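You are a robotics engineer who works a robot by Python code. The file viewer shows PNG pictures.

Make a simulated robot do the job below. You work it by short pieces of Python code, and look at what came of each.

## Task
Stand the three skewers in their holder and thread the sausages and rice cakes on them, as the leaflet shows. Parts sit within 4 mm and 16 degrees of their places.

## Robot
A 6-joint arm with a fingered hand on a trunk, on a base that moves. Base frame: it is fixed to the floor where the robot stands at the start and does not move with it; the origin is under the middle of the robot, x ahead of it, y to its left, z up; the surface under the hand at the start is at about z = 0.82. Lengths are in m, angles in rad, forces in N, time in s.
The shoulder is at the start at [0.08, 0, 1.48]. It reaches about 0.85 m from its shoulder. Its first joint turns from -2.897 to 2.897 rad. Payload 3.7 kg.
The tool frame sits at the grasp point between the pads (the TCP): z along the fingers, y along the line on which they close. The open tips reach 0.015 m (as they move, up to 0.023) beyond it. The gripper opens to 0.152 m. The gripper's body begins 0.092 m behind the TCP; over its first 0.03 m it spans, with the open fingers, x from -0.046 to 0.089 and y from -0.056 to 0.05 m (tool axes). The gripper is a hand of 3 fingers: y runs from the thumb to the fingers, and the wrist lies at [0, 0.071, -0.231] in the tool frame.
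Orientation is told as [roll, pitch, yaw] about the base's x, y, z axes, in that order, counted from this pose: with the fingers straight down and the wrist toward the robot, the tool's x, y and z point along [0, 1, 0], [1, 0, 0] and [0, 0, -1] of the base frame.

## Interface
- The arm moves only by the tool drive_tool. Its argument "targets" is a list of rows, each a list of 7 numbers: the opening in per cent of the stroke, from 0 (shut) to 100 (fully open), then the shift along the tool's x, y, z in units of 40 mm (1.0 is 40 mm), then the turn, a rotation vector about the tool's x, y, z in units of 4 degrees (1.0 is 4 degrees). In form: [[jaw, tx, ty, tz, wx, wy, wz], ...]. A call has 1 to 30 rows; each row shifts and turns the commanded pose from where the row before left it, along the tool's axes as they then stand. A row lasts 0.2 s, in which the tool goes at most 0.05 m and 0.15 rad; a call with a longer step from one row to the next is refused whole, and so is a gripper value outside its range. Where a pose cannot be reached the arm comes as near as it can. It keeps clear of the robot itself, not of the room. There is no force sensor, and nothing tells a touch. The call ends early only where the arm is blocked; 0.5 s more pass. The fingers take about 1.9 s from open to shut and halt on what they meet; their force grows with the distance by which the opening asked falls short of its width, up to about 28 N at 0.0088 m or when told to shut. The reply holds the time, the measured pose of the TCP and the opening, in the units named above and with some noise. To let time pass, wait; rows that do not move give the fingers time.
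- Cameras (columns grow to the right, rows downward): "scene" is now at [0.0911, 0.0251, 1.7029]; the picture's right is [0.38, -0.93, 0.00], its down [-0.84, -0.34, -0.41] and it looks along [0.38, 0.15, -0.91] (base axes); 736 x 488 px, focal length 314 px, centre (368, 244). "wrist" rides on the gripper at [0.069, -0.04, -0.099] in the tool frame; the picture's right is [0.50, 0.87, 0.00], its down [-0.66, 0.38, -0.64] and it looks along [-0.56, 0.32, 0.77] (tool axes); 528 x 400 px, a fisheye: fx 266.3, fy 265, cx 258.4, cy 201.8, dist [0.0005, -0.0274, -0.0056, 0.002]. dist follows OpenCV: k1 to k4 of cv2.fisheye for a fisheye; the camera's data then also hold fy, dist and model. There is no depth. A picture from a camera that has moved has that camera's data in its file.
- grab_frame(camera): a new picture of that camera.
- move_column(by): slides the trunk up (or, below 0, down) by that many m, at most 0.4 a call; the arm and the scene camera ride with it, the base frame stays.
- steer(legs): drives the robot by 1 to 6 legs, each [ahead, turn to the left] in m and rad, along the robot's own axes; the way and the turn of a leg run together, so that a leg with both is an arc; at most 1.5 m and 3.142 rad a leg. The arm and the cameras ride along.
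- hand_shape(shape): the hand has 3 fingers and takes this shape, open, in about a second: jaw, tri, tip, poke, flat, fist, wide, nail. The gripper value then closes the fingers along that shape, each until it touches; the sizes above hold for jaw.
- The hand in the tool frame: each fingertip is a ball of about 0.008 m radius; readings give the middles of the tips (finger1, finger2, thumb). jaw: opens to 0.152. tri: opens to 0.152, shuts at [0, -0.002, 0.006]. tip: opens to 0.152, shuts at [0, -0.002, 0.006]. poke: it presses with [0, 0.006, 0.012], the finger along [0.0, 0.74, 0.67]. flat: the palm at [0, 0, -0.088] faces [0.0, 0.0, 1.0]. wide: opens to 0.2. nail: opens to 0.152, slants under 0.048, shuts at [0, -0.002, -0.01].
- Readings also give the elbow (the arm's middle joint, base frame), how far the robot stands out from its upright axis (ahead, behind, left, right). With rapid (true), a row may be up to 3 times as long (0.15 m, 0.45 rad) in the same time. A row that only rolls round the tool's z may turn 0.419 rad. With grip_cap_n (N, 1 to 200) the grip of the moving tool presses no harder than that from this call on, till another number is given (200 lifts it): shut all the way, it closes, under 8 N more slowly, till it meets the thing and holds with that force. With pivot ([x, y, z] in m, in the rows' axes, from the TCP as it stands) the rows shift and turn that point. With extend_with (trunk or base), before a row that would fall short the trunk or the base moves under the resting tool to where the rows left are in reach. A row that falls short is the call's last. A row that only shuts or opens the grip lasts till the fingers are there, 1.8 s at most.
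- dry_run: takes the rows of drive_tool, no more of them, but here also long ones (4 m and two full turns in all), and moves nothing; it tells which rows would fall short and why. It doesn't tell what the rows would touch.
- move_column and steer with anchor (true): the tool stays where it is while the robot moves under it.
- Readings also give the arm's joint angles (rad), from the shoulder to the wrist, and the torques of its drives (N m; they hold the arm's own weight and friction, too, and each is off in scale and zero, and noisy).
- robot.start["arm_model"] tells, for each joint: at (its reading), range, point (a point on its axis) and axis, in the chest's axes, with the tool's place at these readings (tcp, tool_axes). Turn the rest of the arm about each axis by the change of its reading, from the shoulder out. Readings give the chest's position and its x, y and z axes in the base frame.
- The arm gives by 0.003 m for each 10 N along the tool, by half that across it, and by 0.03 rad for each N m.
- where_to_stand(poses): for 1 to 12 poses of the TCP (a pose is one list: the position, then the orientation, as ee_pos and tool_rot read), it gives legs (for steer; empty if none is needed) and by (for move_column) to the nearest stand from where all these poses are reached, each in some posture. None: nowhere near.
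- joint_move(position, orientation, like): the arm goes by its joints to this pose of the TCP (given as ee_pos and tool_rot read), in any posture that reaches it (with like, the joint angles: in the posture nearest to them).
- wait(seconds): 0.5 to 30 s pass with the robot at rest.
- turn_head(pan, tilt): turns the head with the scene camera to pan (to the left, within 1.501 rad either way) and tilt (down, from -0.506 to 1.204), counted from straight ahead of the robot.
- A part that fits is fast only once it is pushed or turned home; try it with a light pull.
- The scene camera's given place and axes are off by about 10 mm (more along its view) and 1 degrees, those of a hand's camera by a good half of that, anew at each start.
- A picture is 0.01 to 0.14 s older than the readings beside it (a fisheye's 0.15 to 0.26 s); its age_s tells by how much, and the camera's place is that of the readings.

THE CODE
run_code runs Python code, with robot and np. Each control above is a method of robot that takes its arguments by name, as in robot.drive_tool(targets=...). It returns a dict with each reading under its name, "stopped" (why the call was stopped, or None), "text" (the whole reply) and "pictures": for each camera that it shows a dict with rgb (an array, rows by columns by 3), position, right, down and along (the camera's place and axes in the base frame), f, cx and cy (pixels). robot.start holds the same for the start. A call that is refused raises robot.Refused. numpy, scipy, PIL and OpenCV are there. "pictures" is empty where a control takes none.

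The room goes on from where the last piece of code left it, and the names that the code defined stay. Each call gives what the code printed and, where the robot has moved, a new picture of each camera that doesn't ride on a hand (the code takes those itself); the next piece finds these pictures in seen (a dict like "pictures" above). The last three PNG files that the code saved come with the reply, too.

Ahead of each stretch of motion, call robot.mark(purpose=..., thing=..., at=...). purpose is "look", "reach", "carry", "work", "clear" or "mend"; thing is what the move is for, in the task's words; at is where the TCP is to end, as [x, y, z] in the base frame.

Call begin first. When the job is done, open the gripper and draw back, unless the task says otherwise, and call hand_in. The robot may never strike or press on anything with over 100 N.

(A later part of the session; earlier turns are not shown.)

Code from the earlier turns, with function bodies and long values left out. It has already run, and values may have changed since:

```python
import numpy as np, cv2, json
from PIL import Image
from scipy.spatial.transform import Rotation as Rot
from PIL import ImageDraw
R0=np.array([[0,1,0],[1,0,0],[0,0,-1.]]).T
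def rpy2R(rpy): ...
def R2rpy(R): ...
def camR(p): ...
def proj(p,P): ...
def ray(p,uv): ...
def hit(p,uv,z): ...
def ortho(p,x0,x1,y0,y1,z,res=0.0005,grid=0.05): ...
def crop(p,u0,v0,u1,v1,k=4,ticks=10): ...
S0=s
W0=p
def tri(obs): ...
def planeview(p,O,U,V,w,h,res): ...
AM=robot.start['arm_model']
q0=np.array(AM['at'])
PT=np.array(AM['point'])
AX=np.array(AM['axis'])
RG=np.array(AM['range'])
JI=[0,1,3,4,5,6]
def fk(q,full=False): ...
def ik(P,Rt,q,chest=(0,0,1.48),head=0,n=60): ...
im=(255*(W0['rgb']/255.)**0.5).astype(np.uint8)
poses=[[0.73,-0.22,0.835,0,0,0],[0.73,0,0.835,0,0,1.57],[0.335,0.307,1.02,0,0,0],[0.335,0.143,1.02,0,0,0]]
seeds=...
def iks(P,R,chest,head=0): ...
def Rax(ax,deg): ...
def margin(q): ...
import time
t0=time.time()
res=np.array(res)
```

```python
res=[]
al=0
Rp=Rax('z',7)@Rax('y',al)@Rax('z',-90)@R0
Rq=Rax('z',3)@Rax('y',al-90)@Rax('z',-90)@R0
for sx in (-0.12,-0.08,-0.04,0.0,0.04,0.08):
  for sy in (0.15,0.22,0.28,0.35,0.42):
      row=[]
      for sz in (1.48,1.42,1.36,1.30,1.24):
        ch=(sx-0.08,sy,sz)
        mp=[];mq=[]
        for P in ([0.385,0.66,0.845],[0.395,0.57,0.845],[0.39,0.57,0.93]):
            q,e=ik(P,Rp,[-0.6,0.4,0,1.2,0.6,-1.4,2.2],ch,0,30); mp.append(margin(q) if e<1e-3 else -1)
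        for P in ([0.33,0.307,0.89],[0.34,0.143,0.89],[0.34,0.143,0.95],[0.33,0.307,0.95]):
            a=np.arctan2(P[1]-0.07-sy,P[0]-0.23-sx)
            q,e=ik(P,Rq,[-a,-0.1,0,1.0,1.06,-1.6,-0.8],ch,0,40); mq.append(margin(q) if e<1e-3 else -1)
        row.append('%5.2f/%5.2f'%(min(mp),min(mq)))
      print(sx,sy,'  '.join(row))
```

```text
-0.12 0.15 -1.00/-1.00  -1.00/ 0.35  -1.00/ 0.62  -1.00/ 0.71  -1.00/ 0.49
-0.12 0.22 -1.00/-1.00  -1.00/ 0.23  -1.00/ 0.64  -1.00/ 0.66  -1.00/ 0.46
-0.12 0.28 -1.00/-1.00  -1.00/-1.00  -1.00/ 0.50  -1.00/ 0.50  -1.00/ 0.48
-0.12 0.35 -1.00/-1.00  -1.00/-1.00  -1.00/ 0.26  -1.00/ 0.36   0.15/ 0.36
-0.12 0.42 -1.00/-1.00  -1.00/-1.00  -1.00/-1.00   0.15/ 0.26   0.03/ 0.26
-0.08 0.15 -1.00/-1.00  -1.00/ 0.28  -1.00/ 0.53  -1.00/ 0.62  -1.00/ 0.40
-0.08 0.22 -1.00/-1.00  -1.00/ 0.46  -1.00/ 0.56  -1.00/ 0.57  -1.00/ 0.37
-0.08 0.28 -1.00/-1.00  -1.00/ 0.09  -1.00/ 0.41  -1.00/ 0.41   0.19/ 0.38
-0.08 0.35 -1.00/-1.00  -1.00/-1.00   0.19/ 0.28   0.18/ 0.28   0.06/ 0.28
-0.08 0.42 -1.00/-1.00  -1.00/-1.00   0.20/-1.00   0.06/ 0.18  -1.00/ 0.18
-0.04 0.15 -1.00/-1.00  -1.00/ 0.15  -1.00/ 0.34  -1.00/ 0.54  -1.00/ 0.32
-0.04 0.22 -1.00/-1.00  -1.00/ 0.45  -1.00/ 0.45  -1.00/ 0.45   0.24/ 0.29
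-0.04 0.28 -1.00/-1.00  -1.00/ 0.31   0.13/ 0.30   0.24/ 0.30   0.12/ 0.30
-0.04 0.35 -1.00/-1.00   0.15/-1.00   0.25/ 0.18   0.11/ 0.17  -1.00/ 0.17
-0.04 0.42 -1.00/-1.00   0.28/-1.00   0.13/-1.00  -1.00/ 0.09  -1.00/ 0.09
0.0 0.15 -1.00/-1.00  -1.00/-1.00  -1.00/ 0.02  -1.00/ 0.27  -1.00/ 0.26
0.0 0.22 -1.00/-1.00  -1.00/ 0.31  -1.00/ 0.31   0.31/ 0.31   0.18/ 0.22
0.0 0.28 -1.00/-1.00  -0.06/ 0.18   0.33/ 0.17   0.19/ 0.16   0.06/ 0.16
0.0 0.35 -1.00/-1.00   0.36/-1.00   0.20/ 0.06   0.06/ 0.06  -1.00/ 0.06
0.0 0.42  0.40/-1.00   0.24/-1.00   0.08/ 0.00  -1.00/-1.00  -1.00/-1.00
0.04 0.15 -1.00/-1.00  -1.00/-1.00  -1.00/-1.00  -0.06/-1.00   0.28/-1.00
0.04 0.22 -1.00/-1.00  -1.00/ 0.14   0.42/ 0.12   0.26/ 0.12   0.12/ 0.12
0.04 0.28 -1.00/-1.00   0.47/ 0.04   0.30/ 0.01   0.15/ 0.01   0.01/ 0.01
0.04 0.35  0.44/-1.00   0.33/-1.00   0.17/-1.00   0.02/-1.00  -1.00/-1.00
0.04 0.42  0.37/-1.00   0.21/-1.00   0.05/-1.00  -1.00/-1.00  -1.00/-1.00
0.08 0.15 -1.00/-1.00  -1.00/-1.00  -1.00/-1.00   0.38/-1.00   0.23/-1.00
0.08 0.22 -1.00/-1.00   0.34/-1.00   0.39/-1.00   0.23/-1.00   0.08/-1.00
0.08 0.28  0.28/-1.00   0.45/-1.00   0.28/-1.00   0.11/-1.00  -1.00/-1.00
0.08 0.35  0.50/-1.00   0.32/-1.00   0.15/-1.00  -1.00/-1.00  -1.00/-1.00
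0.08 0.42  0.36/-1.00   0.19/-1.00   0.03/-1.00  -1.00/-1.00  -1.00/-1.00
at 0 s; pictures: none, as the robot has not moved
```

```python
def interp(P0,Ra,P1,Rb,n):
    rv=Rot.from_matrix(Ra.T@Rb).as_rotvec()
    return [(np.array(P0)+(np.array(P1)-np.array(P0))*t,Ra@Rot.from_rotvec(rv*t).as_matrix()) for t in np.arange(1,n+1)/n]
def to_rows(P,R,poses,jaw):
    rows=[]
    for i,(P1,R1) in enumerate(poses):
        j=jaw[i] if hasattr(jaw,'__len__') else jaw
        rows.append([float(j)]+list(map(float,R.T@(P1-P)/0.04))+list(map(float,np.degrees(Rot.from_matrix(R.T@R1).as_rotvec())/4)))
        P,R=P1,R1
    return rows
Pn=np.array(robot.start['ee_pos']); Rn=rpy2R(robot.start['tool_rot'])
def emu(P,R,base,head,sz):
    Rz=Rot.from_euler('z',head).as_matrix()
    Pe=Rz.T@(np.array(P)-np.array([base[0],base[1],0])); Pe[2]+=1.48-sz
    return Pe,Rz.T@R
for sh,sz,head in [((-0.01,0.25),1.31,0),((-0.01,0.25),1.31,-0.5)]:
    base=np.array(sh)-0.08*np.array([np.cos(head),np.sin(head)])
    print('base',base,head)
    for P,R in [([0.385,0.66,0.845],Rp),([0.395,0.57,0.93],Rp),([0.33,0.307,0.89],Rq),([0.34,0.143,0.89],Rq),([0.33,0.307,0.96],Rq)]:
        qs=iks(P,R,(base[0],base[1],sz),head)
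        print(P,[(q[JI].round(2),(Rot.from_euler('z',head).apply(fk(q,True)[2][2])+[base[0],base[1],sz]).round(2)) for q in qs])
        Pe,Re=emu(P,R,base,head,sz)
        print('    ',robot.dry_run(targets=to_rows(Pn,Rn,[(Pe,Re)],50))['text'].replace('\n',' | '))
```

```text
base [-0.09  0.25] 0
[0.385, 0.66, 0.845] [(array([-0.7 ,  0.78,  0.87,  0.6 , -1.27,  2.08]), array([0.19, 0.42, 1.09]))]
     would fall short: row 1 (row 1: joint 3 at its end (1 is at the shoulder); short by 0.126 m and 1.204 rad; another posture of the arm reaches the last pose; with extend_with the robot looks for a place from which the rows are in reach) | fingertips at the last pose, as now bent (base frame): [[0.553, 0.378, 1.01], [0.408, 0.36, 1.009], [0.465, 0.494, 1.01]]
[0.395, 0.57, 0.93] [(array([-0.54,  0.66,  1.42,  0.63, -1.72,  2.21]), array([0.19, 0.37, 1.06]))]
     would fall short: row 1 (row 1: joint 3, 5 at its end (1 is at the shoulder); short by 0.041 m and 1.414 rad; another posture of the arm reaches the last pose; with extend_with the robot looks for a place from which the rows are in reach) | fingertips at the last pose, as now bent (base frame): [[0.563, 0.288, 1.095], [0.418, 0.27, 1.094], [0.475, 0.404, 1.095]]
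[0.33, 0.307, 0.89] [(array([ 0.22, -0.48,  1.79,  1.75, -0.99, -0.31]), array([-0.13,  0.28,  0.99]))]
     would fall short: row 1 (row 1: joint 3, 5 at its end (1 is at the shoulder); short by 0.291 m and 2.059 rad; the last pose is in reach with the trunk moved by -0.8 m; with extend_with the robot looks for a place from which the rows are in reach) | fingertips at the last pose, as now bent (base frame): [[0.429, 0.015, 1.133], [0.429, 0.016, 0.987], [0.422, 0.141, 1.06]]
[0.34, 0.143, 0.89] [(array([ 0.99, -0.18,  1.58,  1.54, -1.74, -0.17]), array([-0.02,  0.27,  0.97]))]
     would fall short: row 1 (row 1: joint 3, 5 at its end (1 is at the shoulder); short by 0.444 m and 2.059 rad; another posture of the arm reaches the last pose; with extend_with the robot looks for a place from which the rows are in reach) | fingertips at the last pose, as now bent (base frame): [[0.439, -0.148, 1.133], [0.439, -0.148, 0.987], [0.432, -0.023, 1.06]]
[0.33, 0.307, 0.96] [(array([ 0.22, -0.54,  2.09,  1.58, -0.97, -0.02]), array([-0.15,  0.28,  1.  ]))]
     would fall short: row 1 (row 1: joint 3, 5 at its end (1 is at the shoulder); short by 0.281 m and 2.059 rad; the last pose is in reach with the trunk moved by -0.7 m; with extend_with the robot looks for a place from which the rows are in reach) | fingertips at the last pose, as now bent (base frame): [[0.429, 0.015, 1.203], [0.429, 0.016, 1.057], [0.422, 0.141, 1.13]]
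base [-0.08   0.288] -0.5
[0.385, 0.66, 0.845] [(array([-1.2 ,  0.78,  0.87,  0.6 , -1.27,  2.08]), array([0.19, 0.42, 1.09]))]
     would fall short: row 1 (row 1: joint 3, 5 at its end (1 is at the shoulder); short by 0.365 m and 0.925 rad; another posture of the arm reaches the last pose; with extend_with the robot looks for a place from which the rows are in reach) | fingertips at the last pose, as now bent (base frame): [[0.314, 0.558, 1.009], [0.195, 0.472, 1.009], [0.181, 0.617, 1.009]]
[0.395, 0.57, 0.93] [(array([-1.04,  0.66,  1.42,  0.63, -1.72,  2.21]), array([0.19, 0.37, 1.06]))]
     would fall short: row 1 (row 1: joint 3, 5 at its end (1 is at the shoulder); short by 0.269 m and 0.942 rad; another posture of the arm reaches the last pose; with extend_with the robot looks for a place from which the rows are in reach) | fingertips at the last pose, as now bent (base frame): [[0.366, 0.484, 1.094], [0.247, 0.398, 1.094], [0.233, 0.543, 1.094]]
[0.33, 0.307, 0.89] [(array([-0.28, -0.48,  1.79,  1.75, -0.99, -0.31]), array([-0.13,  0.28,  0.99]))]
     would fall short: row 1 (row 1: joint 3, 5 at its end (1 is at the shoulder); short by 0.205 m and 1.815 rad; the last pose is in reach with the trunk moved by -0.8 m; with extend_with the robot looks for a place from which the rows are in reach) | fingertips at the last pose, as now bent (base frame): [[0.378, 0.18, 1.133], [0.379, 0.181, 0.987], [0.312, 0.288, 1.06]]
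[0.34, 0.143, 0.89] [(array([ 0.49, -0.18,  1.58,  1.54, -1.74, -0.17]), array([-0.02,  0.27,  0.97]))]
     would fall short: row 1 (row 1: joint 3, 5 at its end (1 is at the shoulder); short by 0.27 m and 1.815 rad; another posture of the arm reaches the last pose; with extend_with the robot looks for a place from which the rows are in reach) | fingertips at the last pose, as now bent (base frame): [[0.466, 0.041, 1.133], [0.467, 0.042, 0.987], [0.4, 0.149, 1.06]]
[0.33, 0.307, 0.96] [(array([-0.28, -0.54,  2.09,  1.58, -0.97, -0.02]), array([-0.15,  0.28,  1.  ]))]
     would fall short: row 1 (row 1: joint 3, 5 at its end (1 is at the shoulder); short by 0.191 m and 1.815 rad; the last pose is in reach with the trunk moved by -0.7 m; with extend_with the robot looks for a place from which the rows are in reach) | fingertips at the last pose, as now bent (base frame): [[0.378, 0.18, 1.203], [0.379, 0.181, 1.057], [0.312, 0.288, 1.13]]
at 0 s; pictures: scene
```

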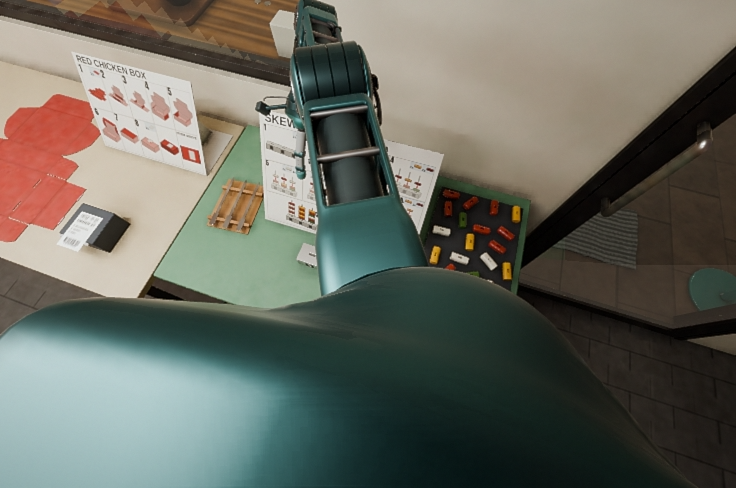

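```python
def feas(P,R,base,head,sz):
    Pe,Re=emu(P,R,base,head,sz)
    t=robot.dry_run(targets=to_rows(Pn,Rn,[(Pe,Re)],50))['text']
    return 'ok' if ('another posture' in t or 'would fall short' not in t) else 'NO'
for sh,sz in [((-0.01,0.25),1.31),((-0.01,0.22),1.29),((-0.04,0.27),1.30),((-0.07,0.32),1.31)]:
  for head in (0.3,0.6,0.9,1.2):
    base=np.array(sh)-0.08*np.array([np.cos(head),np.sin(head)])
    print(sh,sz,head,base,[feas(P,R,base,head,sz) for P,R in [([0.385,0.66,0.84],Rp),([0.32,0.307,0.89],Rq),([0.32,0.307,0.97],Rq),([0.325,0.225,0.97],Rq),([0.33,0.143,0.89],Rq),([0.33,0.143,0.97],Rq)]])
```

```text
(-0.01, 0.25) 1.31 0.3 [-0.086  0.226] ['ok', 'NO', 'NO', 'ok', 'ok', 'ok']
(-0.01, 0.25) 1.31 0.6 [-0.076  0.205] ['ok', 'NO', 'NO', 'ok', 'ok', 'ok']
(-0.01, 0.25) 1.31 0.9 [-0.06   0.187] ['ok', 'ok', 'ok', 'ok', 'ok', 'ok']
(-0.01, 0.25) 1.31 1.2 [-0.039  0.175] ['ok', 'ok', 'ok', 'ok', 'ok', 'ok']
(-0.01, 0.22) 1.29 0.3 [-0.086  0.196] ['ok', 'NO', 'NO', 'ok', 'ok', 'ok']
(-0.01, 0.22) 1.29 0.6 [-0.076  0.175] ['ok', 'NO', 'NO', 'ok', 'ok', 'ok']
(-0.01, 0.22) 1.29 0.9 [-0.06   0.157] ['ok', 'NO', 'NO', 'ok', 'ok', 'ok']
(-0.01, 0.22) 1.29 1.2 [-0.039  0.145] ['ok', 'ok', 'ok', 'ok', 'ok', 'ok']
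(-0.04, 0.27) 1.3 0.3 [-0.116  0.246] ['ok', 'NO', 'NO', 'ok', 'ok', 'ok']
(-0.04, 0.27) 1.3 0.6 [-0.106  0.225] ['ok', 'ok', 'ok', 'ok', 'ok', 'ok']
(-0.04, 0.27) 1.3 0.9 [-0.09   0.207] ['ok', 'ok', 'ok', 'ok', 'ok', 'ok']
(-0.04, 0.27) 1.3 1.2 [-0.069  0.195] ['ok', 'ok', 'ok', 'ok', 'ok', 'ok']
(-0.07, 0.32) 1.31 0.3 [-0.146  0.296] ['ok', 'ok', 'ok', 'ok', 'ok', 'ok']
(-0.07, 0.32) 1.31 0.6 [-0.136  0.275] ['ok', 'ok', 'ok', 'ok', 'ok', 'ok']
(-0.07, 0.32) 1.31 0.9 [-0.12   0.257] ['ok', 'ok', 'ok', 'ok', 'ok', 'ok']
(-0.07, 0.32) 1.31 1.2 [-0.099  0.245] ['ok', 'ok', 'ok', 'ok', 'ok', 'ok']
at 0 s; pictures: scene
```

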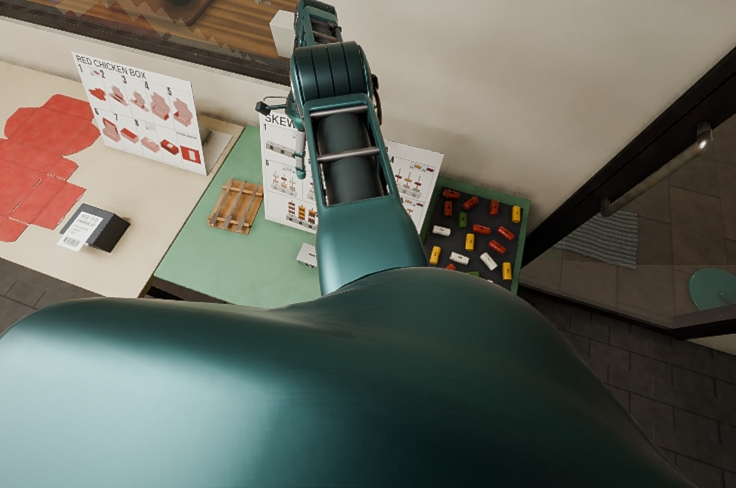

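```python
def brief(r):
    print({k:r[k] for k in ('stopped','time','ee_pos','tool_rot','finger_gap','joint angles','robot x, y, heading','chest position') if k in r})
robot.mark(purpose='reach',thing='skewers',at=[0.39,0.60,0.97])
r=robot.steer(legs=[[-0.203,0],[0,1.0],[0.241,0]]); brief(r)
last=r
```

```text
{'stopped': None, 'time': 6.1, 'ee_pos': [-0.0724, 0.8101, 1.1359], 'tool_rot': [-0.002, 0.005, 1.002], 'finger_gap': 0.152, 'joint angles': [-0.579, 1.365, 0.0, 0.045, 0.396, -1.995, 0.634], 'robot x, y, heading': [-0.0742, 0.2068, 1.001], 'chest position': [-0.0697, 0.2086, 1.4804]}
at 6 s; pictures: scene
```

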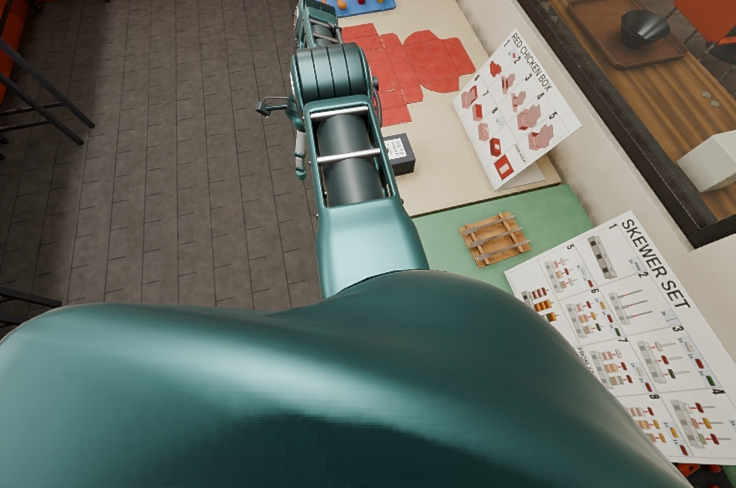

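```python
S1=seen['scene']
r=robot.move_column(by=-0.18); brief(r)
robot.mark(purpose='look',thing='holder and skewers',at=r['ee_pos'])
r=robot.turn_head(pan=-0.85,tilt=0.95); brief(r); last=r
S2=robot.grab_frame(camera='scene')['pictures']['scene']
for i in range(4):
    w=robot.grab_frame(camera='wrist')['pictures']['wrist']; print(w['position'].round(4).tolist(),w['along'].round(4).tolist())
W1=w
Image.fromarray(S2['rgb']).resize((1472,976),Image.LANCZOS).save('a.png')
Image.fromarray(W1['rgb']).resize((1056,800),Image.LANCZOS).save('b.png')
```

```text
{'stopped': None, 'time': 8.8, 'ee_pos': [-0.0729, 0.8069, 0.9585], 'tool_rot': [-0.001, 0.002, 1.003], 'finger_gap': 0.152, 'joint angles': [-0.578, 1.367, 0.0, 0.044, 0.394, -1.995, 0.634], 'robot x, y, heading': [-0.0742, 0.2068, 1.001], 'chest position': [-0.0726, 0.2068, 1.2996]}
{'stopped': None, 'time': 10.6, 'ee_pos': [-0.073, 0.8076, 0.9571], 'tool_rot': [-0.001, 0.004, 1.003], 'finger_gap': 0.152, 'joint angles': [-0.578, 1.363, 0.0, 0.047, 0.396, -1.997, 0.634], 'robot x, y, heading': [-0.0742, 0.2068, 1.001], 'chest position': [-0.0725, 0.2071, 1.2996]}
[-0.1518, 0.8106, 1.0554] [0.6437, -0.0306, -0.7647]
[-0.1518, 0.8106, 1.0554] [0.6437, -0.0306, -0.7647]
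[-0.1518, 0.8106, 1.0554] [0.6437, -0.0306, -0.7647]
[-0.1518, 0.8106, 1.0554] [0.6437, -0.0306, -0.7647]
at 11 s; pictures: scene, a.png, b.png
```

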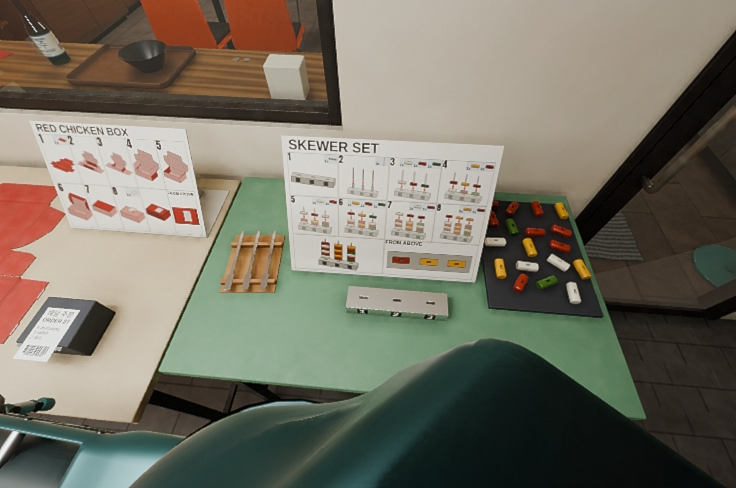

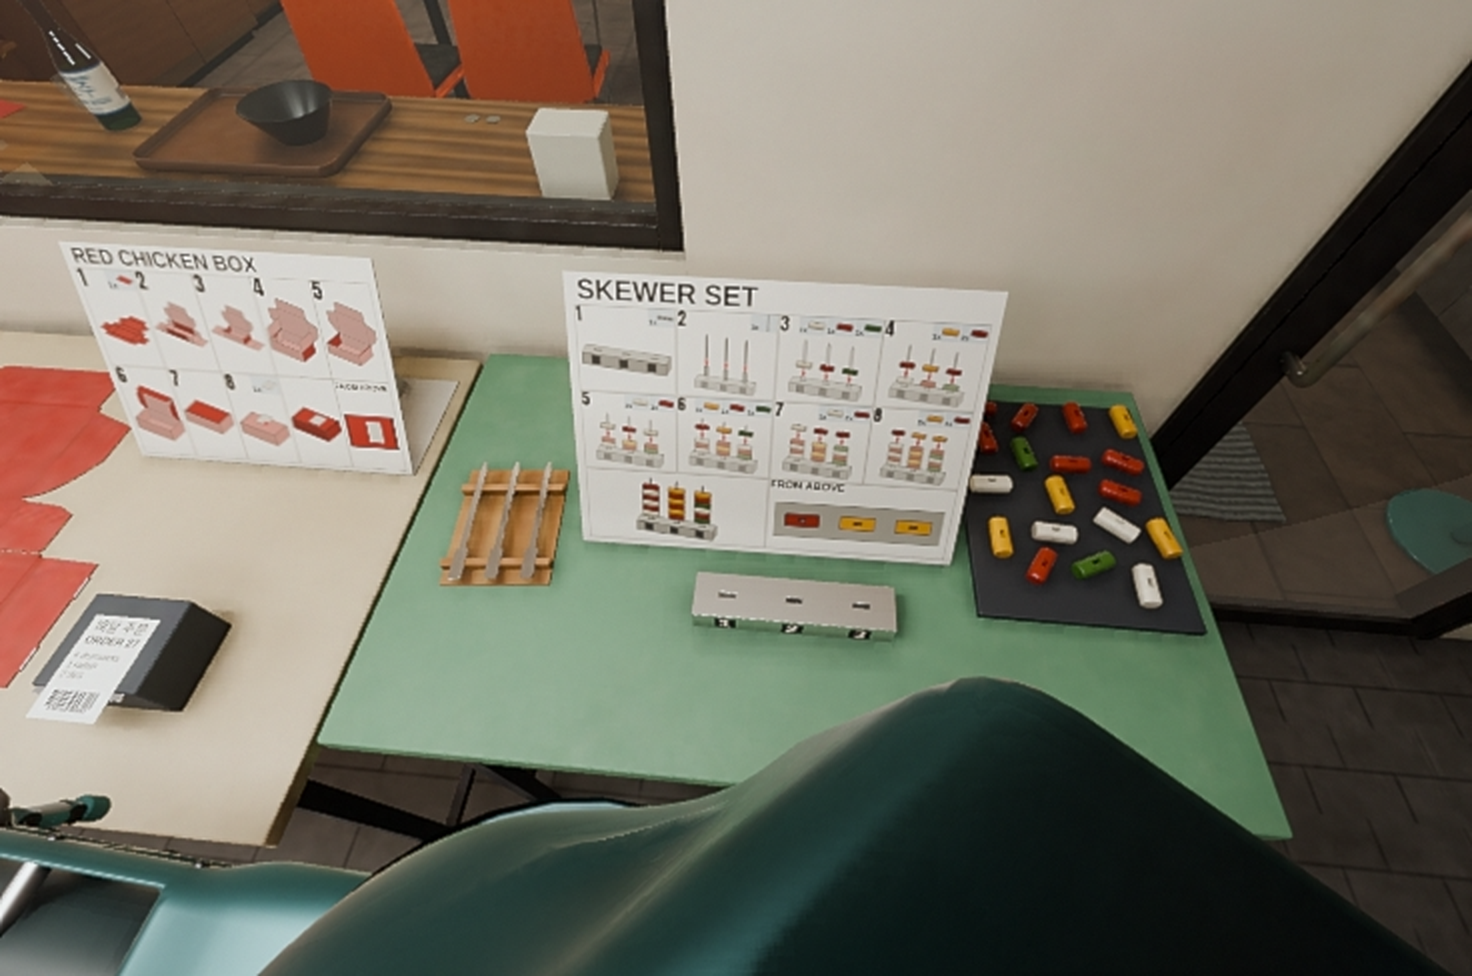

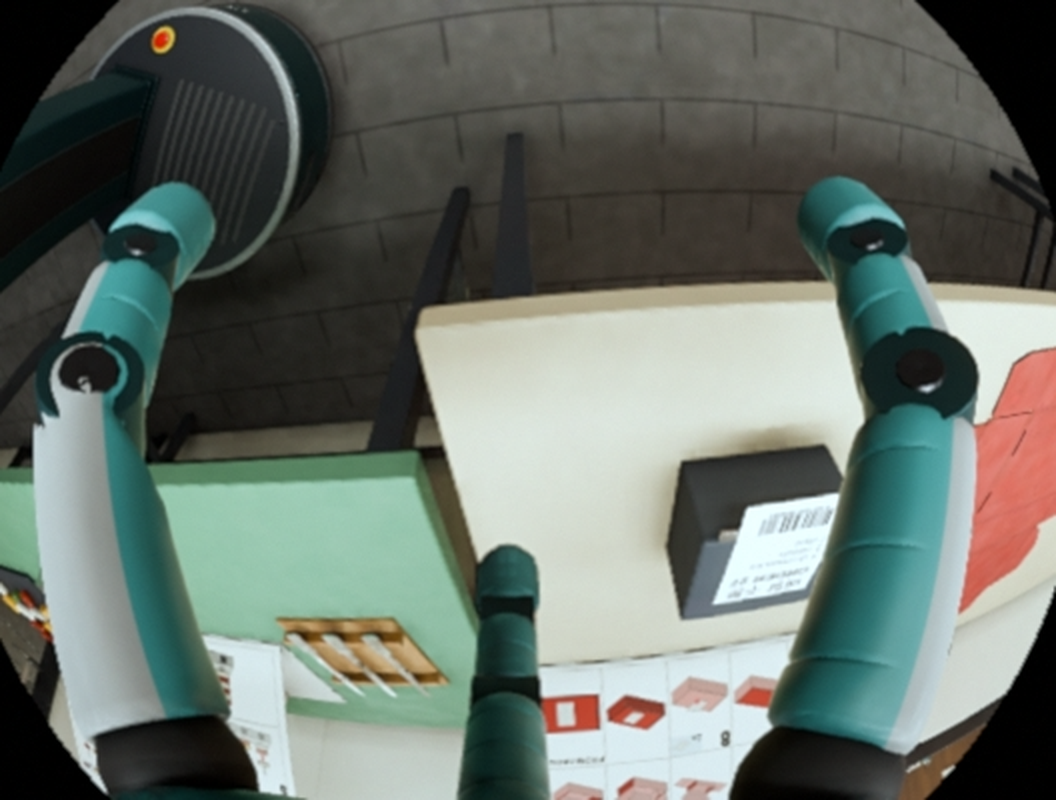

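```python
def grab(cam,n=4):
    ps=[robot.grab_frame(camera=cam)['pictures'][cam] for _ in range(n)]
    p=dict(ps[-1]); p['rgb']=np.clip(np.mean([q['rgb'].astype(float) for q in ps],0)+.5,0,255).astype(np.uint8); return p
S2=grab('scene',6)
crop(S2,278,130,510,290,6,0).save('a.png')
ortho(S2,0.25,0.8,-0.3,0.75,0.835,0.0007).save('b.png')
crop(W1,130,295,235,360,12).save('c.png')
```

```text
at 11 s; pictures: a.png, b.png, c.png
```

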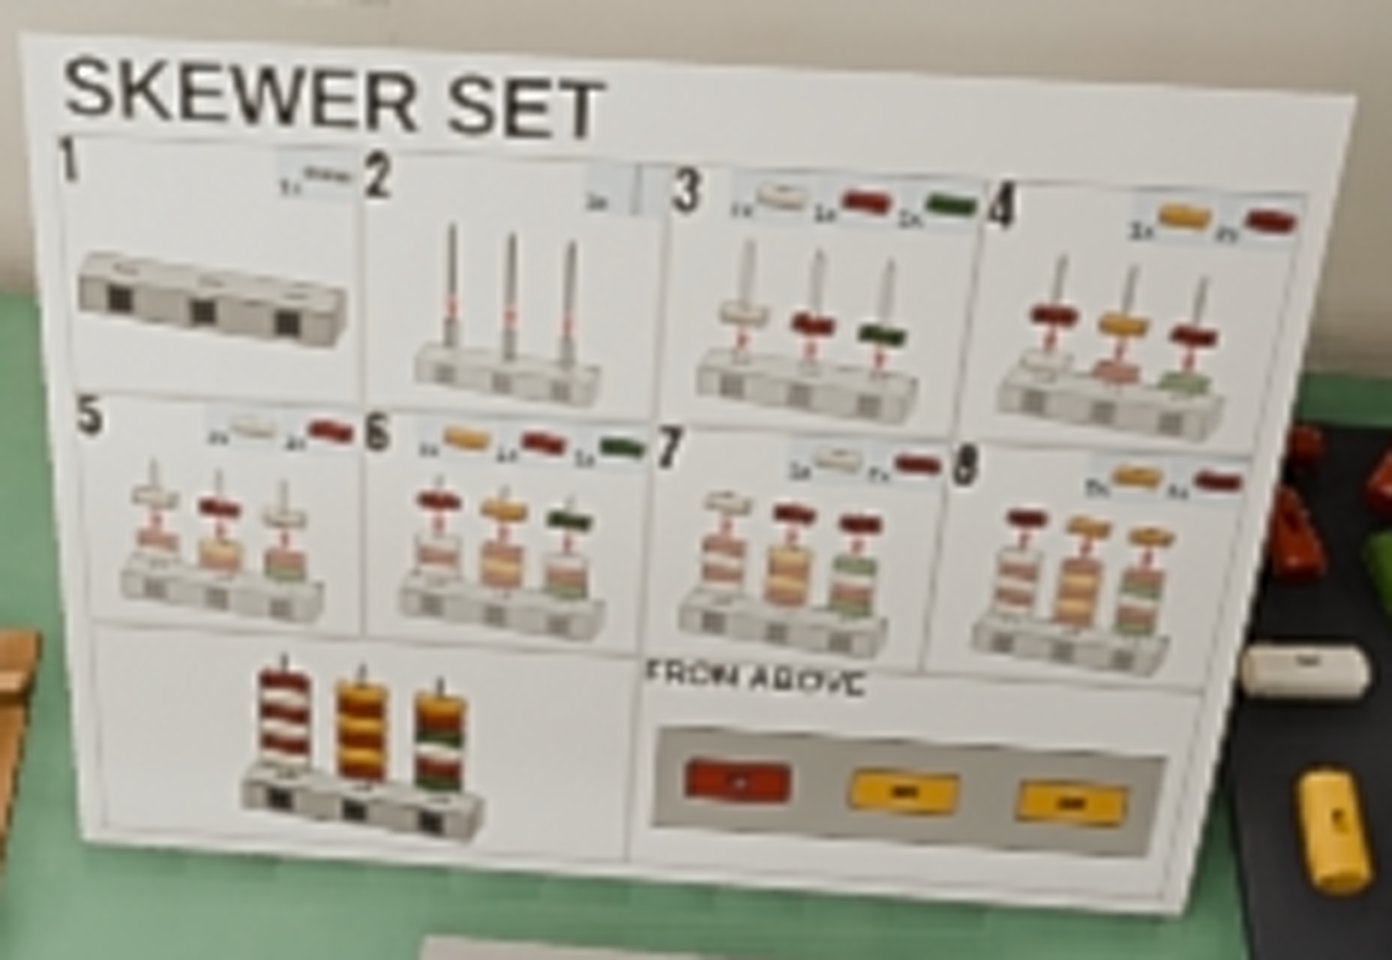

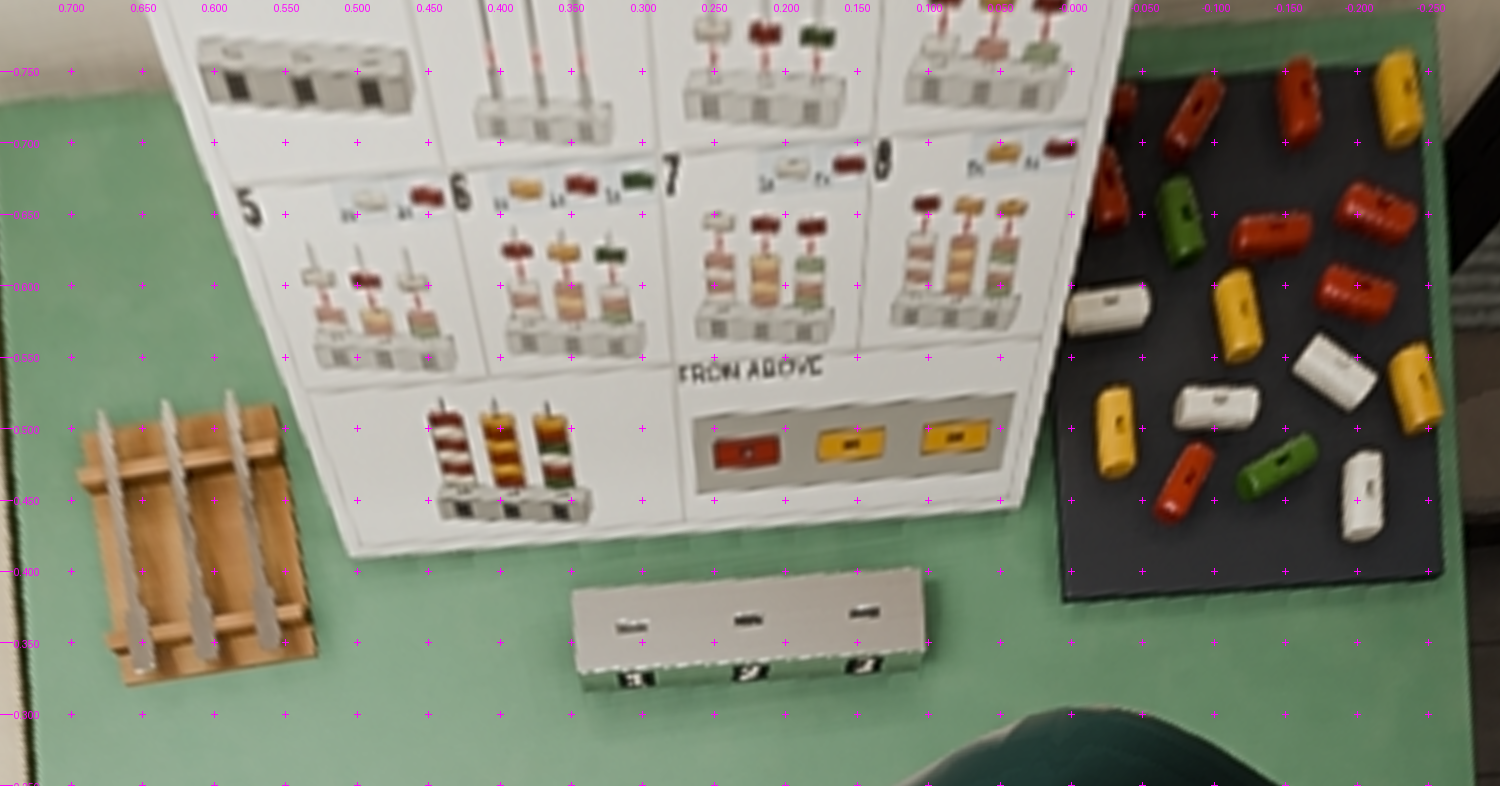

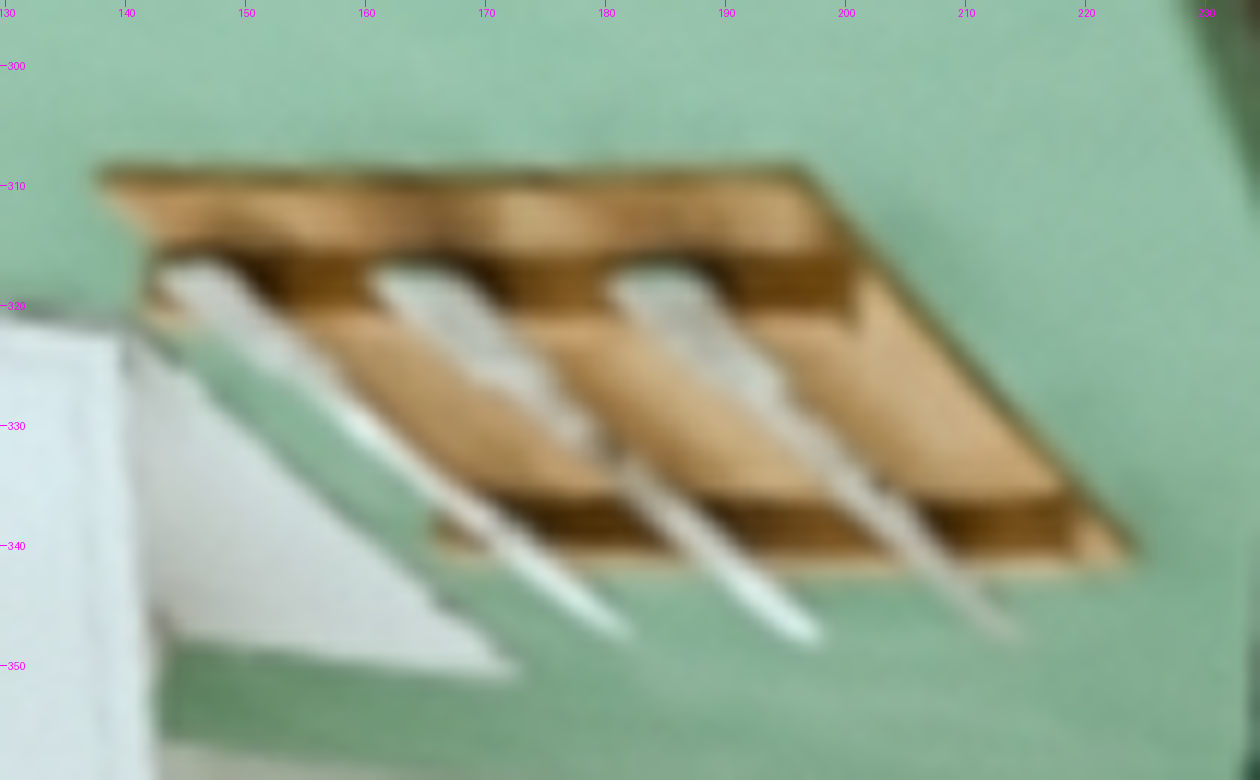

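```python
W1=grab('wrist',5)
Rm=rpy2R(last['tool_rot']); Pm=np.array(last['ee_pos'])
print('cam in tool',(Rm.T@(W1['position']-Pm)).round(4),(Rm.T@camR(W1)).T.round(4))
Rm0=rpy2R(robot.start['tool_rot']); print((Rm0.T@(W0['position']-Pn)).round(4),(Rm0.T@camR(W0)).T.round(4))
CP=np.array([0.069,-0.04,-0.099]); CR=Rot.from_matrix(np.array([[0.5,0.866,0],[-0.663,0.383,-0.643],[-0.557,0.321,0.766]]).T).as_matrix()
def toolcam(p,cp=None,cr=None):
    cp=CP if cp is None else cp; cr=CR if cr is None else cr
    q=dict(p); q['position']=cp; q['right'],q['down'],q['along']=cr.T; return q
def ball_outline(p,C,r):
    d=C-p['position']; L=np.linalg.norm(d); d=d/L; a=np.cross(d,[0.3,0.5,0.8]); a/=np.linalg.norm(a); b=np.cross(d,a)
    t=np.linspace(0,2*np.pi,40)[:,None]; s=r/L
    return proj(p,p['position']+d*np.sqrt(1-s*s)+s*(a*np.cos(t)+b*np.sin(t)))
def overlay(p,box,k,curves=(),pts=(),ticks=10,col=(255,0,0)):
    im=crop(p,*box,k,ticks); d=ImageDraw.Draw(im); o=np.array(box[:2])
    for c in curves: d.line([tuple(x) for x in (np.array(c)-o+.5)*k-.5],fill=col,width=1)
    for c in pts:
        x,y=(np.array(c)-o+.5)*k-.5; d.line([(x-4,y),(x+4,y)],fill=col); d.line([(x,y-4),(x,y+4)],fill=col)
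    return im
def sheet(ims,cols):
    w=max(i.width for i in ims); h=max(i.height for i in ims); o=Image.new('RGB',(w*cols,h*((len(ims)+cols-1)//cols)))
    for n,i in enumerate(ims): o.paste(i,((n%cols)*w,(n//cols)*h))
    return o
tc=toolcam(W1); ims=[]
for C in np.array(last['fingertips']):
    u,v=proj(tc,C).astype(int); ims.append(overlay(W1,(u-40,v-30,u+40,v+50),6,[ball_outline(tc,C,0.008)],[proj(tc,C)]))
sheet(ims,3).save('a.png')
```

```text
cam in tool [ 0.068 -0.04  -0.098] [[ 0.5    0.866 -0.001]
 [-0.662  0.381 -0.645]
 [-0.558  0.323  0.764]]
[ 0.069 -0.041 -0.101] [[ 0.501  0.865 -0.003]
 [-0.664  0.382 -0.643]
 [-0.555  0.324  0.766]]
at 11 s; pictures: a.png
```

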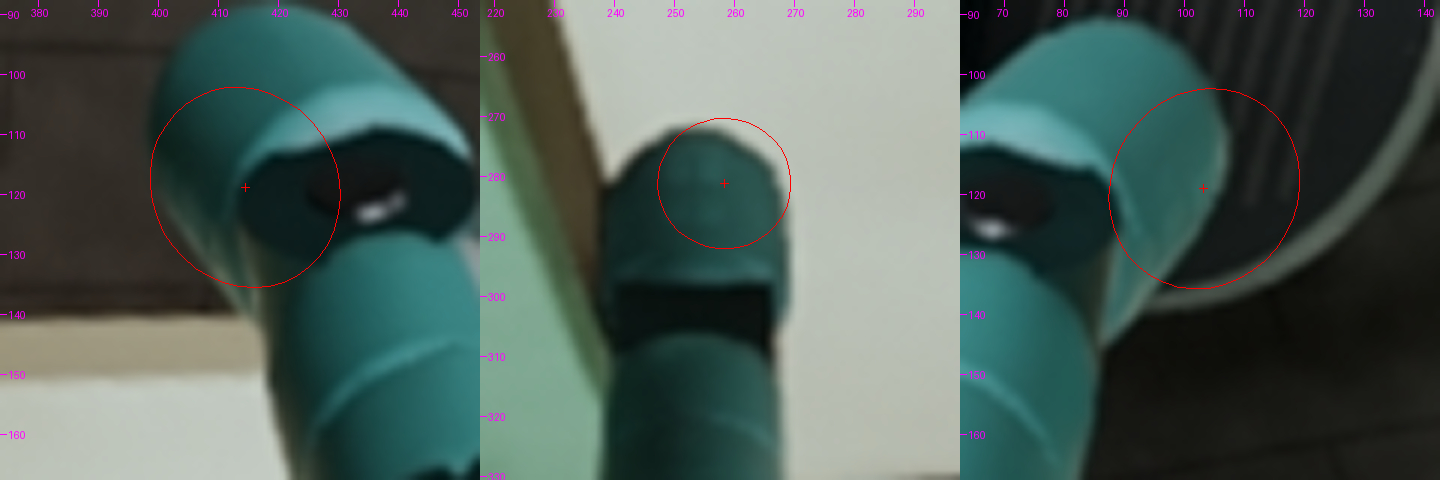

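```python
from scipy.spatial.transform import Slerp
class St: pass
st=St(); st.jaw=100.; st.last=last
def tool_from_cam(p):
    R=camR(p)@CR.T; R=Rot.from_matrix(R).as_matrix(); return p['position']-R@CP,R
st.P,st.R=tool_from_cam(W1)
print(st.P,R2rpy(st.R))
def path(wps,P=None,R=None,j=None,v=0.045,w=0.14,blend=True):
    # wps: (P,R,jaw[,v]); rows along the polyline, corners rounded
    P=st.P if P is None else P; R=st.R if R is None else R; j=st.jaw if j is None else j
    nodes=[(np.array(P,float),R,j)]; T=[0]
    for wp in wps:
        p1=np.array(wp[0],float); R1=nodes[-1][1] if wp[1] is None else wp[1]; j1=nodes[-1][2] if wp[2] is None else wp[2]
        vv=wp[3] if len(wp)>3 else v
        d=max(np.linalg.norm(p1-nodes[-1][0])/vv,np.linalg.norm(Rot.from_matrix(nodes[-1][1].T@R1).as_rotvec())/w,1e-3)
        T.append(T[-1]+d); nodes.append((p1,R1,j1))
    n=max(1,int(np.ceil(T[-1]-1e-6))); ts=np.arange(1,n+1)*T[-1]/n; ts[-1]=T[-1]
    sl=Slerp(T,Rot.from_matrix([x[1] for x in nodes])); PP=np.array([x[0] for x in nodes])
    poses=[(np.array([np.interp(t,T,PP[:,k]) for k in range(3)]),sl(t).as_matrix()) for t in ts]
    return poses,[float(np.interp(t,T,[x[2] for x in nodes])) for t in ts]
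def chest():
    return np.array(st.last['chest position']),st.last['robot x, y, heading'][2]
def check(poses,q=None,dz=0,show=False):
    q=np.array(st.last['joint angles']) if q is None else q; c,h=chest(); c=c+[0,0,dz]; mm=9; mj=0; ez=9
    for P,R in poses:
        q1,e=ik(P,R,q,c,h,30); mj=max(mj,np.abs(q1-q).max()); q=q1; m=margin(q) if e<1e-3 else -1; mm=min(mm,m)
        el=Rot.from_euler('z',h).apply(fk(q,True)[2][2])+c; ez=min(ez,el[2])
        if show: print(P,q[JI].round(2),round(m,2),el.round(2))
    return dict(margin=round(mm,2),maxstep=round(mj,2),elbowz=round(ez,3),q=q.round(2))
def run(poses,jaws,dry=True,**kw):
    rows=to_rows(st.P,st.R,poses,jaws)
    for i in range(0,len(rows),30):
        if dry:
            t=robot.dry_run(targets=rows[i:i+30])['text']
            if 'would fall short' in t: print('DRY',t); raise RuntimeError('dry run')
        r=robot.drive_tool(targets=rows[i:i+30],**kw); st.last=r
        k=min(i+30,len(rows))-1; st.P,st.R=poses[k]; st.jaw=rows[k][0]
        if r['stopped']: print('STOPPED',r['text']); raise RuntimeError('stopped')
    e=np.array(r['ee_pos'])-st.P; er=Rot.from_matrix(rpy2R(r['tool_rot'])@st.R.T).as_rotvec()
    print('t',r['time'],'cmd',st.P.round(4).tolist(),'err mm',(e*1000).round(1),'rot',er.round(3),'gap',r['finger_gap'])
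    return r
def go(wps,v=0.045,w=0.14,**kw):
    poses,jaws=path(wps,v=v,w=w); return run(poses,jaws,**kw)
Rp=Rax('z',8)@Rax('z',-90)@R0
poses,jaws=path([([0.385,0.585,0.95],Rp,27)])
print(len(poses),check(poses,show=True))
print(robot.dry_run(targets=to_rows(st.P,st.R,poses,jaws))['text'])
```

```text
[-0.072  0.807  0.957] [-0.003  0.001  1.003]
[-0.047  0.795  0.956] [-0.49  1.42  0.52  2.84 -1.85 -2.93] -1 [-0.    0.62  1.28]
[-0.021  0.782  0.956] [-0.41  1.23  0.52  2.52 -1.88 -2.88] -1 [0.02 0.6  1.22]
[0.004 0.77  0.955] [-0.37  1.21  0.52  2.22 -1.93 -2.84] -1 [0.04 0.6  1.21]
[0.03  0.758 0.955] [-0.39  1.22  0.54  1.53 -2.01 -2.85] -1 [0.03 0.6  1.22]
[0.055 0.745 0.955] [-0.45  1.19  0.56  0.67 -1.98 -3.  ] -1 [0.01 0.6  1.21]
[0.08  0.733 0.954] [-0.37  1.22  0.47  0.68 -1.9  -3.  ] -1 [0.04 0.6  1.22]
[0.106 0.721 0.954] [-0.29  1.34  0.21  0.68 -1.75 -3.  ] -1 [0.06 0.6  1.26]
[0.131 0.708 0.954] [-0.22  1.3   0.3   0.69 -1.76 -3.  ] -1 [0.09 0.59 1.24]
[0.157 0.696 0.953] [-0.14  1.02  0.95  0.77 -2.01 -3.  ] -1 [0.1  0.55 1.15]
[0.182 0.684 0.953] [-0.06  0.97  1.06  0.79 -2.01 -3.  ] -1 [0.12 0.54 1.13]
[0.207 0.671 0.953] [ 0.02  0.93  1.14  0.79 -2.01 -3.  ] -1 [0.13 0.52 1.12]
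[0.233 0.659 0.952] [ 0.09  0.9   1.2   0.78 -1.99 -3.  ] -1 [0.15 0.5  1.12]
[0.258 0.647 0.952] [ 0.16  0.89  1.22  0.77 -1.96 -3.  ] -1 [0.16 0.49 1.11]
[0.283 0.634 0.951] [ 0.23  0.88  1.24  0.75 -1.92 -3.  ] -1 [0.17 0.47 1.11]
[0.309 0.622 0.951] [ 0.29  0.87  1.24  0.73 -1.88 -3.  ] -1 [0.19 0.46 1.11]
[0.334 0.61  0.951] [ 0.35  0.87  1.23  0.7  -1.83 -3.  ] -1 [0.2  0.45 1.11]
[0.36  0.597 0.95 ] [ 0.4   0.88  1.22  0.67 -1.78 -3.  ] -1 [0.21 0.43 1.11]
[0.385 0.585 0.95 ] [ 0.46  0.88  1.19  0.64 -1.72 -3.  ] -1 [0.22 0.42 1.11]
18 {'margin': -1, 'maxstep': np.float64(3.56), 'elbowz': np.float64(1.107), 'q': array([ 0.46,  0.88,  0.  ,  1.19,  0.64, -1.72, -3.  ])}
would fall short: row 1, 2, 3, 4, 5, 7, 11, 12, 13, 14, 15, 16, 17, 18 (row 1: joint 3, 5 at its end (1 is at the shoulder); short by 0.025 m and 0.122 rad; another posture of the arm reaches the last pose; with extend_with the robot looks for a place from which the rows are in reach)
fingertips at the last pose, as now bent (base frame): [[0.462, 0.554, 0.944], [0.318, 0.534, 0.944], [0.372, 0.669, 0.944]]
at 11 s; pictures: scene
```

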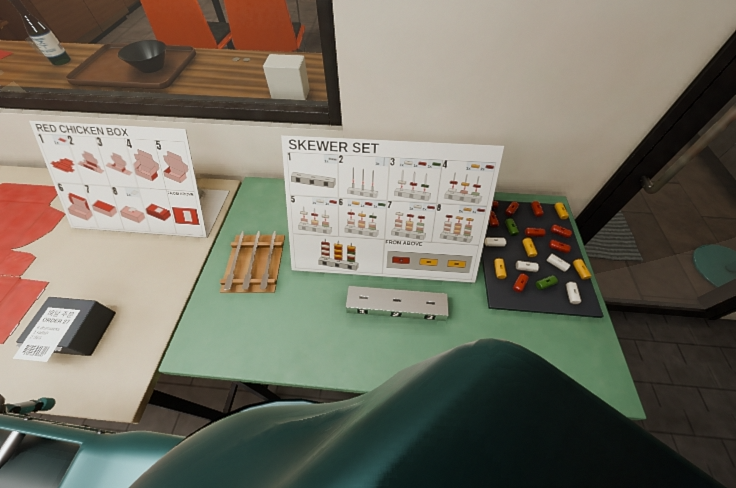

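```python
def fkw(q):
    c,h=chest(); Rz=Rot.from_euler('z',h).as_matrix(); p,R=fk(q); return Rz@p+c,Rz@R
c,h=chest()
Pg=np.array([0.385,0.585,0.95])
qg,e=ik(Pg,Rp,[0.46,0.88,0,1.19,0.64,-1.72,2.2],c,h); print(qg,e)
qa=np.array(st.last['joint angles']); print(fkw(qa)[0])
zs=[]
for t in np.linspace(0,1,11):
    p_,R_=fkw(qa+(qg-qa)*t); print(p_,R2rpy(R_)); zs.append(p_[2])
if min(zs)>0.925 and e<1e-3:
    robot.mark(purpose='reach',thing='skewer',at=Pg.tolist())
    r=robot.joint_move(position=Pg.tolist(),orientation=R2rpy(Rp).tolist(),like=qg.tolist()); brief(r); st.last=r
    st.P,st.R=Pg,Rp
    W2=grab('wrist',5); P_,R_=tool_from_cam(W2); print(P_.round(4).tolist(),R2rpy(R_),R2rpy(Rp))
    Image.fromarray(W2['rgb']).resize((1320,1000),Image.LANCZOS).save('a.png')
```

```text
[ 0.485  0.715  0.     1.442  0.661 -1.8    2.222] 6.911458352335243e-07
[-0.072  0.807  0.957]
[-0.072  0.807  0.957] [-0.002  0.005  1.001]
[-0.009  0.823  0.95 ] [-0.025 -0.056  0.76 ]
[0.056 0.828 0.945] [-0.033 -0.107  0.515]
[0.118 0.821 0.942] [-0.03  -0.146  0.267]
[0.177 0.804 0.94 ] [-0.017 -0.169  0.016]
[0.23  0.779 0.938] [-0.001 -0.177 -0.236]
[0.276 0.747 0.938] [ 0.015 -0.168 -0.485]
[0.315 0.71  0.939] [ 0.027 -0.144 -0.731]
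[0.346 0.669 0.942] [ 0.03  -0.106 -0.971]
[0.369 0.627 0.945] [ 0.022 -0.057 -1.205]
[0.385 0.585 0.95 ] [ 0.     0.    -1.431]
{'stopped': None, 'time': 13.5, 'ee_pos': [0.3842, 0.5851, 0.9499], 'tool_rot': [-0.001, 0.0, -1.429], 'finger_gap': 0.152, 'joint angles': [0.485, 0.716, 0.0, 1.445, 0.661, -1.803, 2.222], 'robot x, y, heading': [-0.0742, 0.2068, 1.001], 'chest position': [-0.0724, 0.2066, 1.2988]}
[0.3853, 0.5849, 0.95] [ 0.001 -0.001 -1.428] [ 0.     0.    -1.431]
at 14 s; pictures: scene, a.png
```

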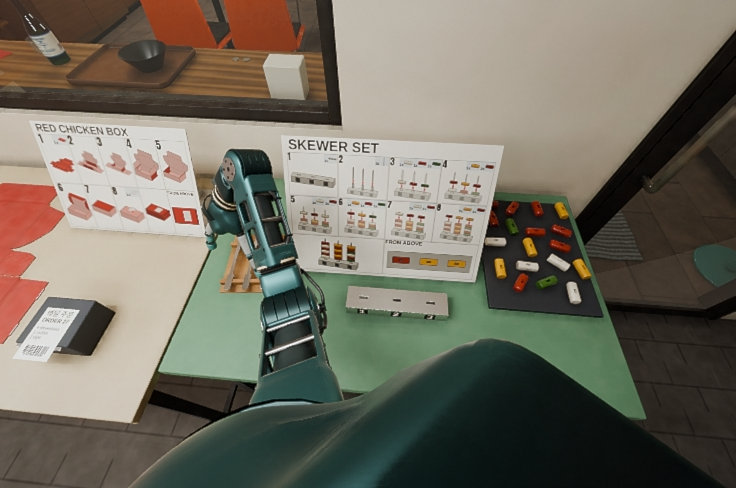

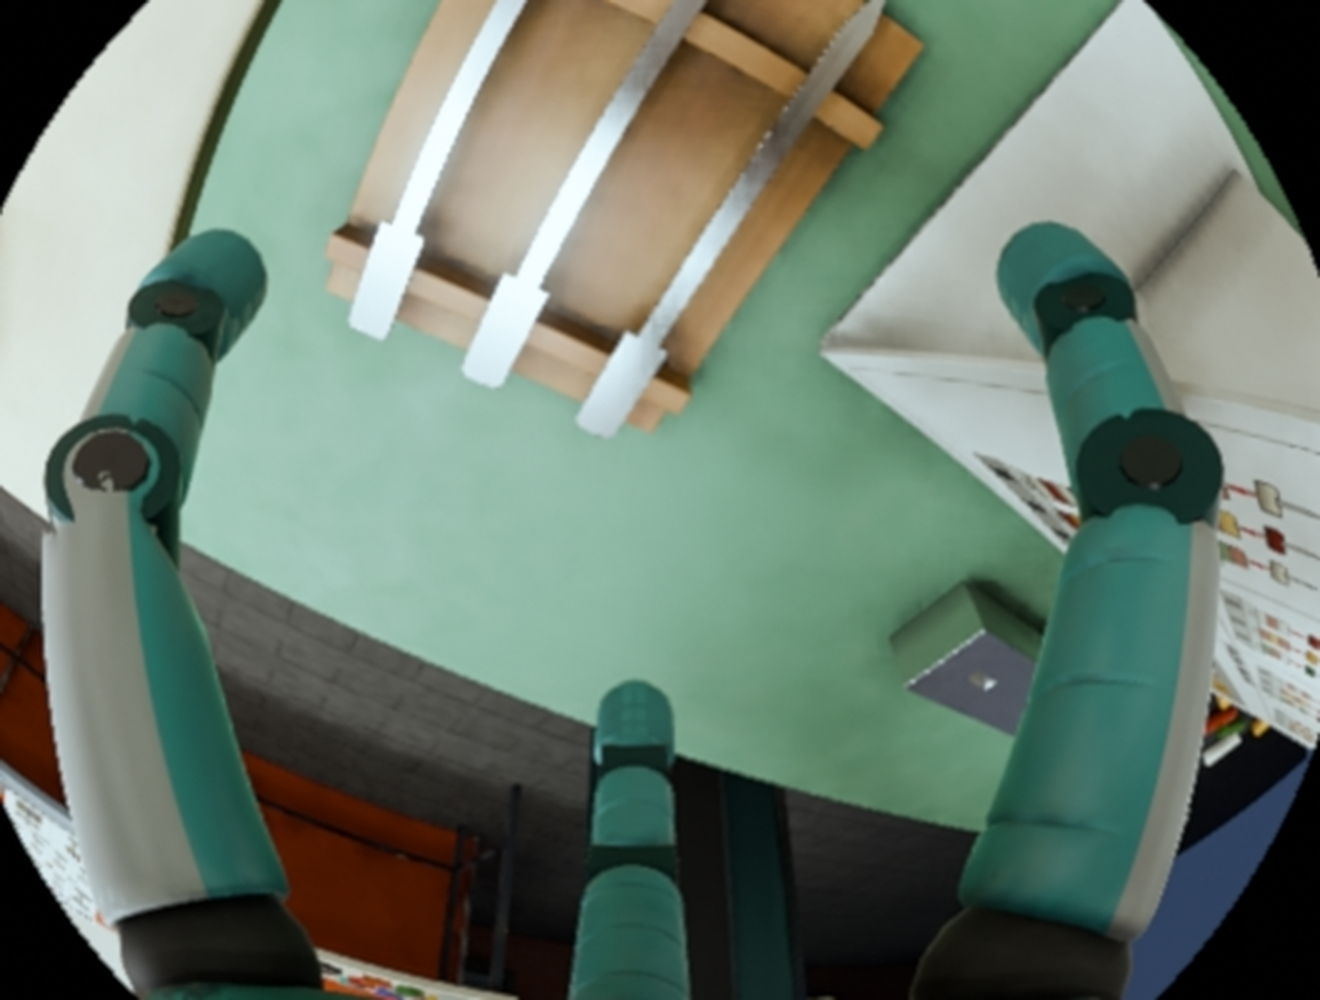

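```python
ortho(W2,0.30,0.54,0.49,0.70,0.842,0.00022,0.02).save('a.png')
crop(W2,120,70,290,185,8).save('b.png')
```

```text
at 14 s; pictures: a.png, b.png
```

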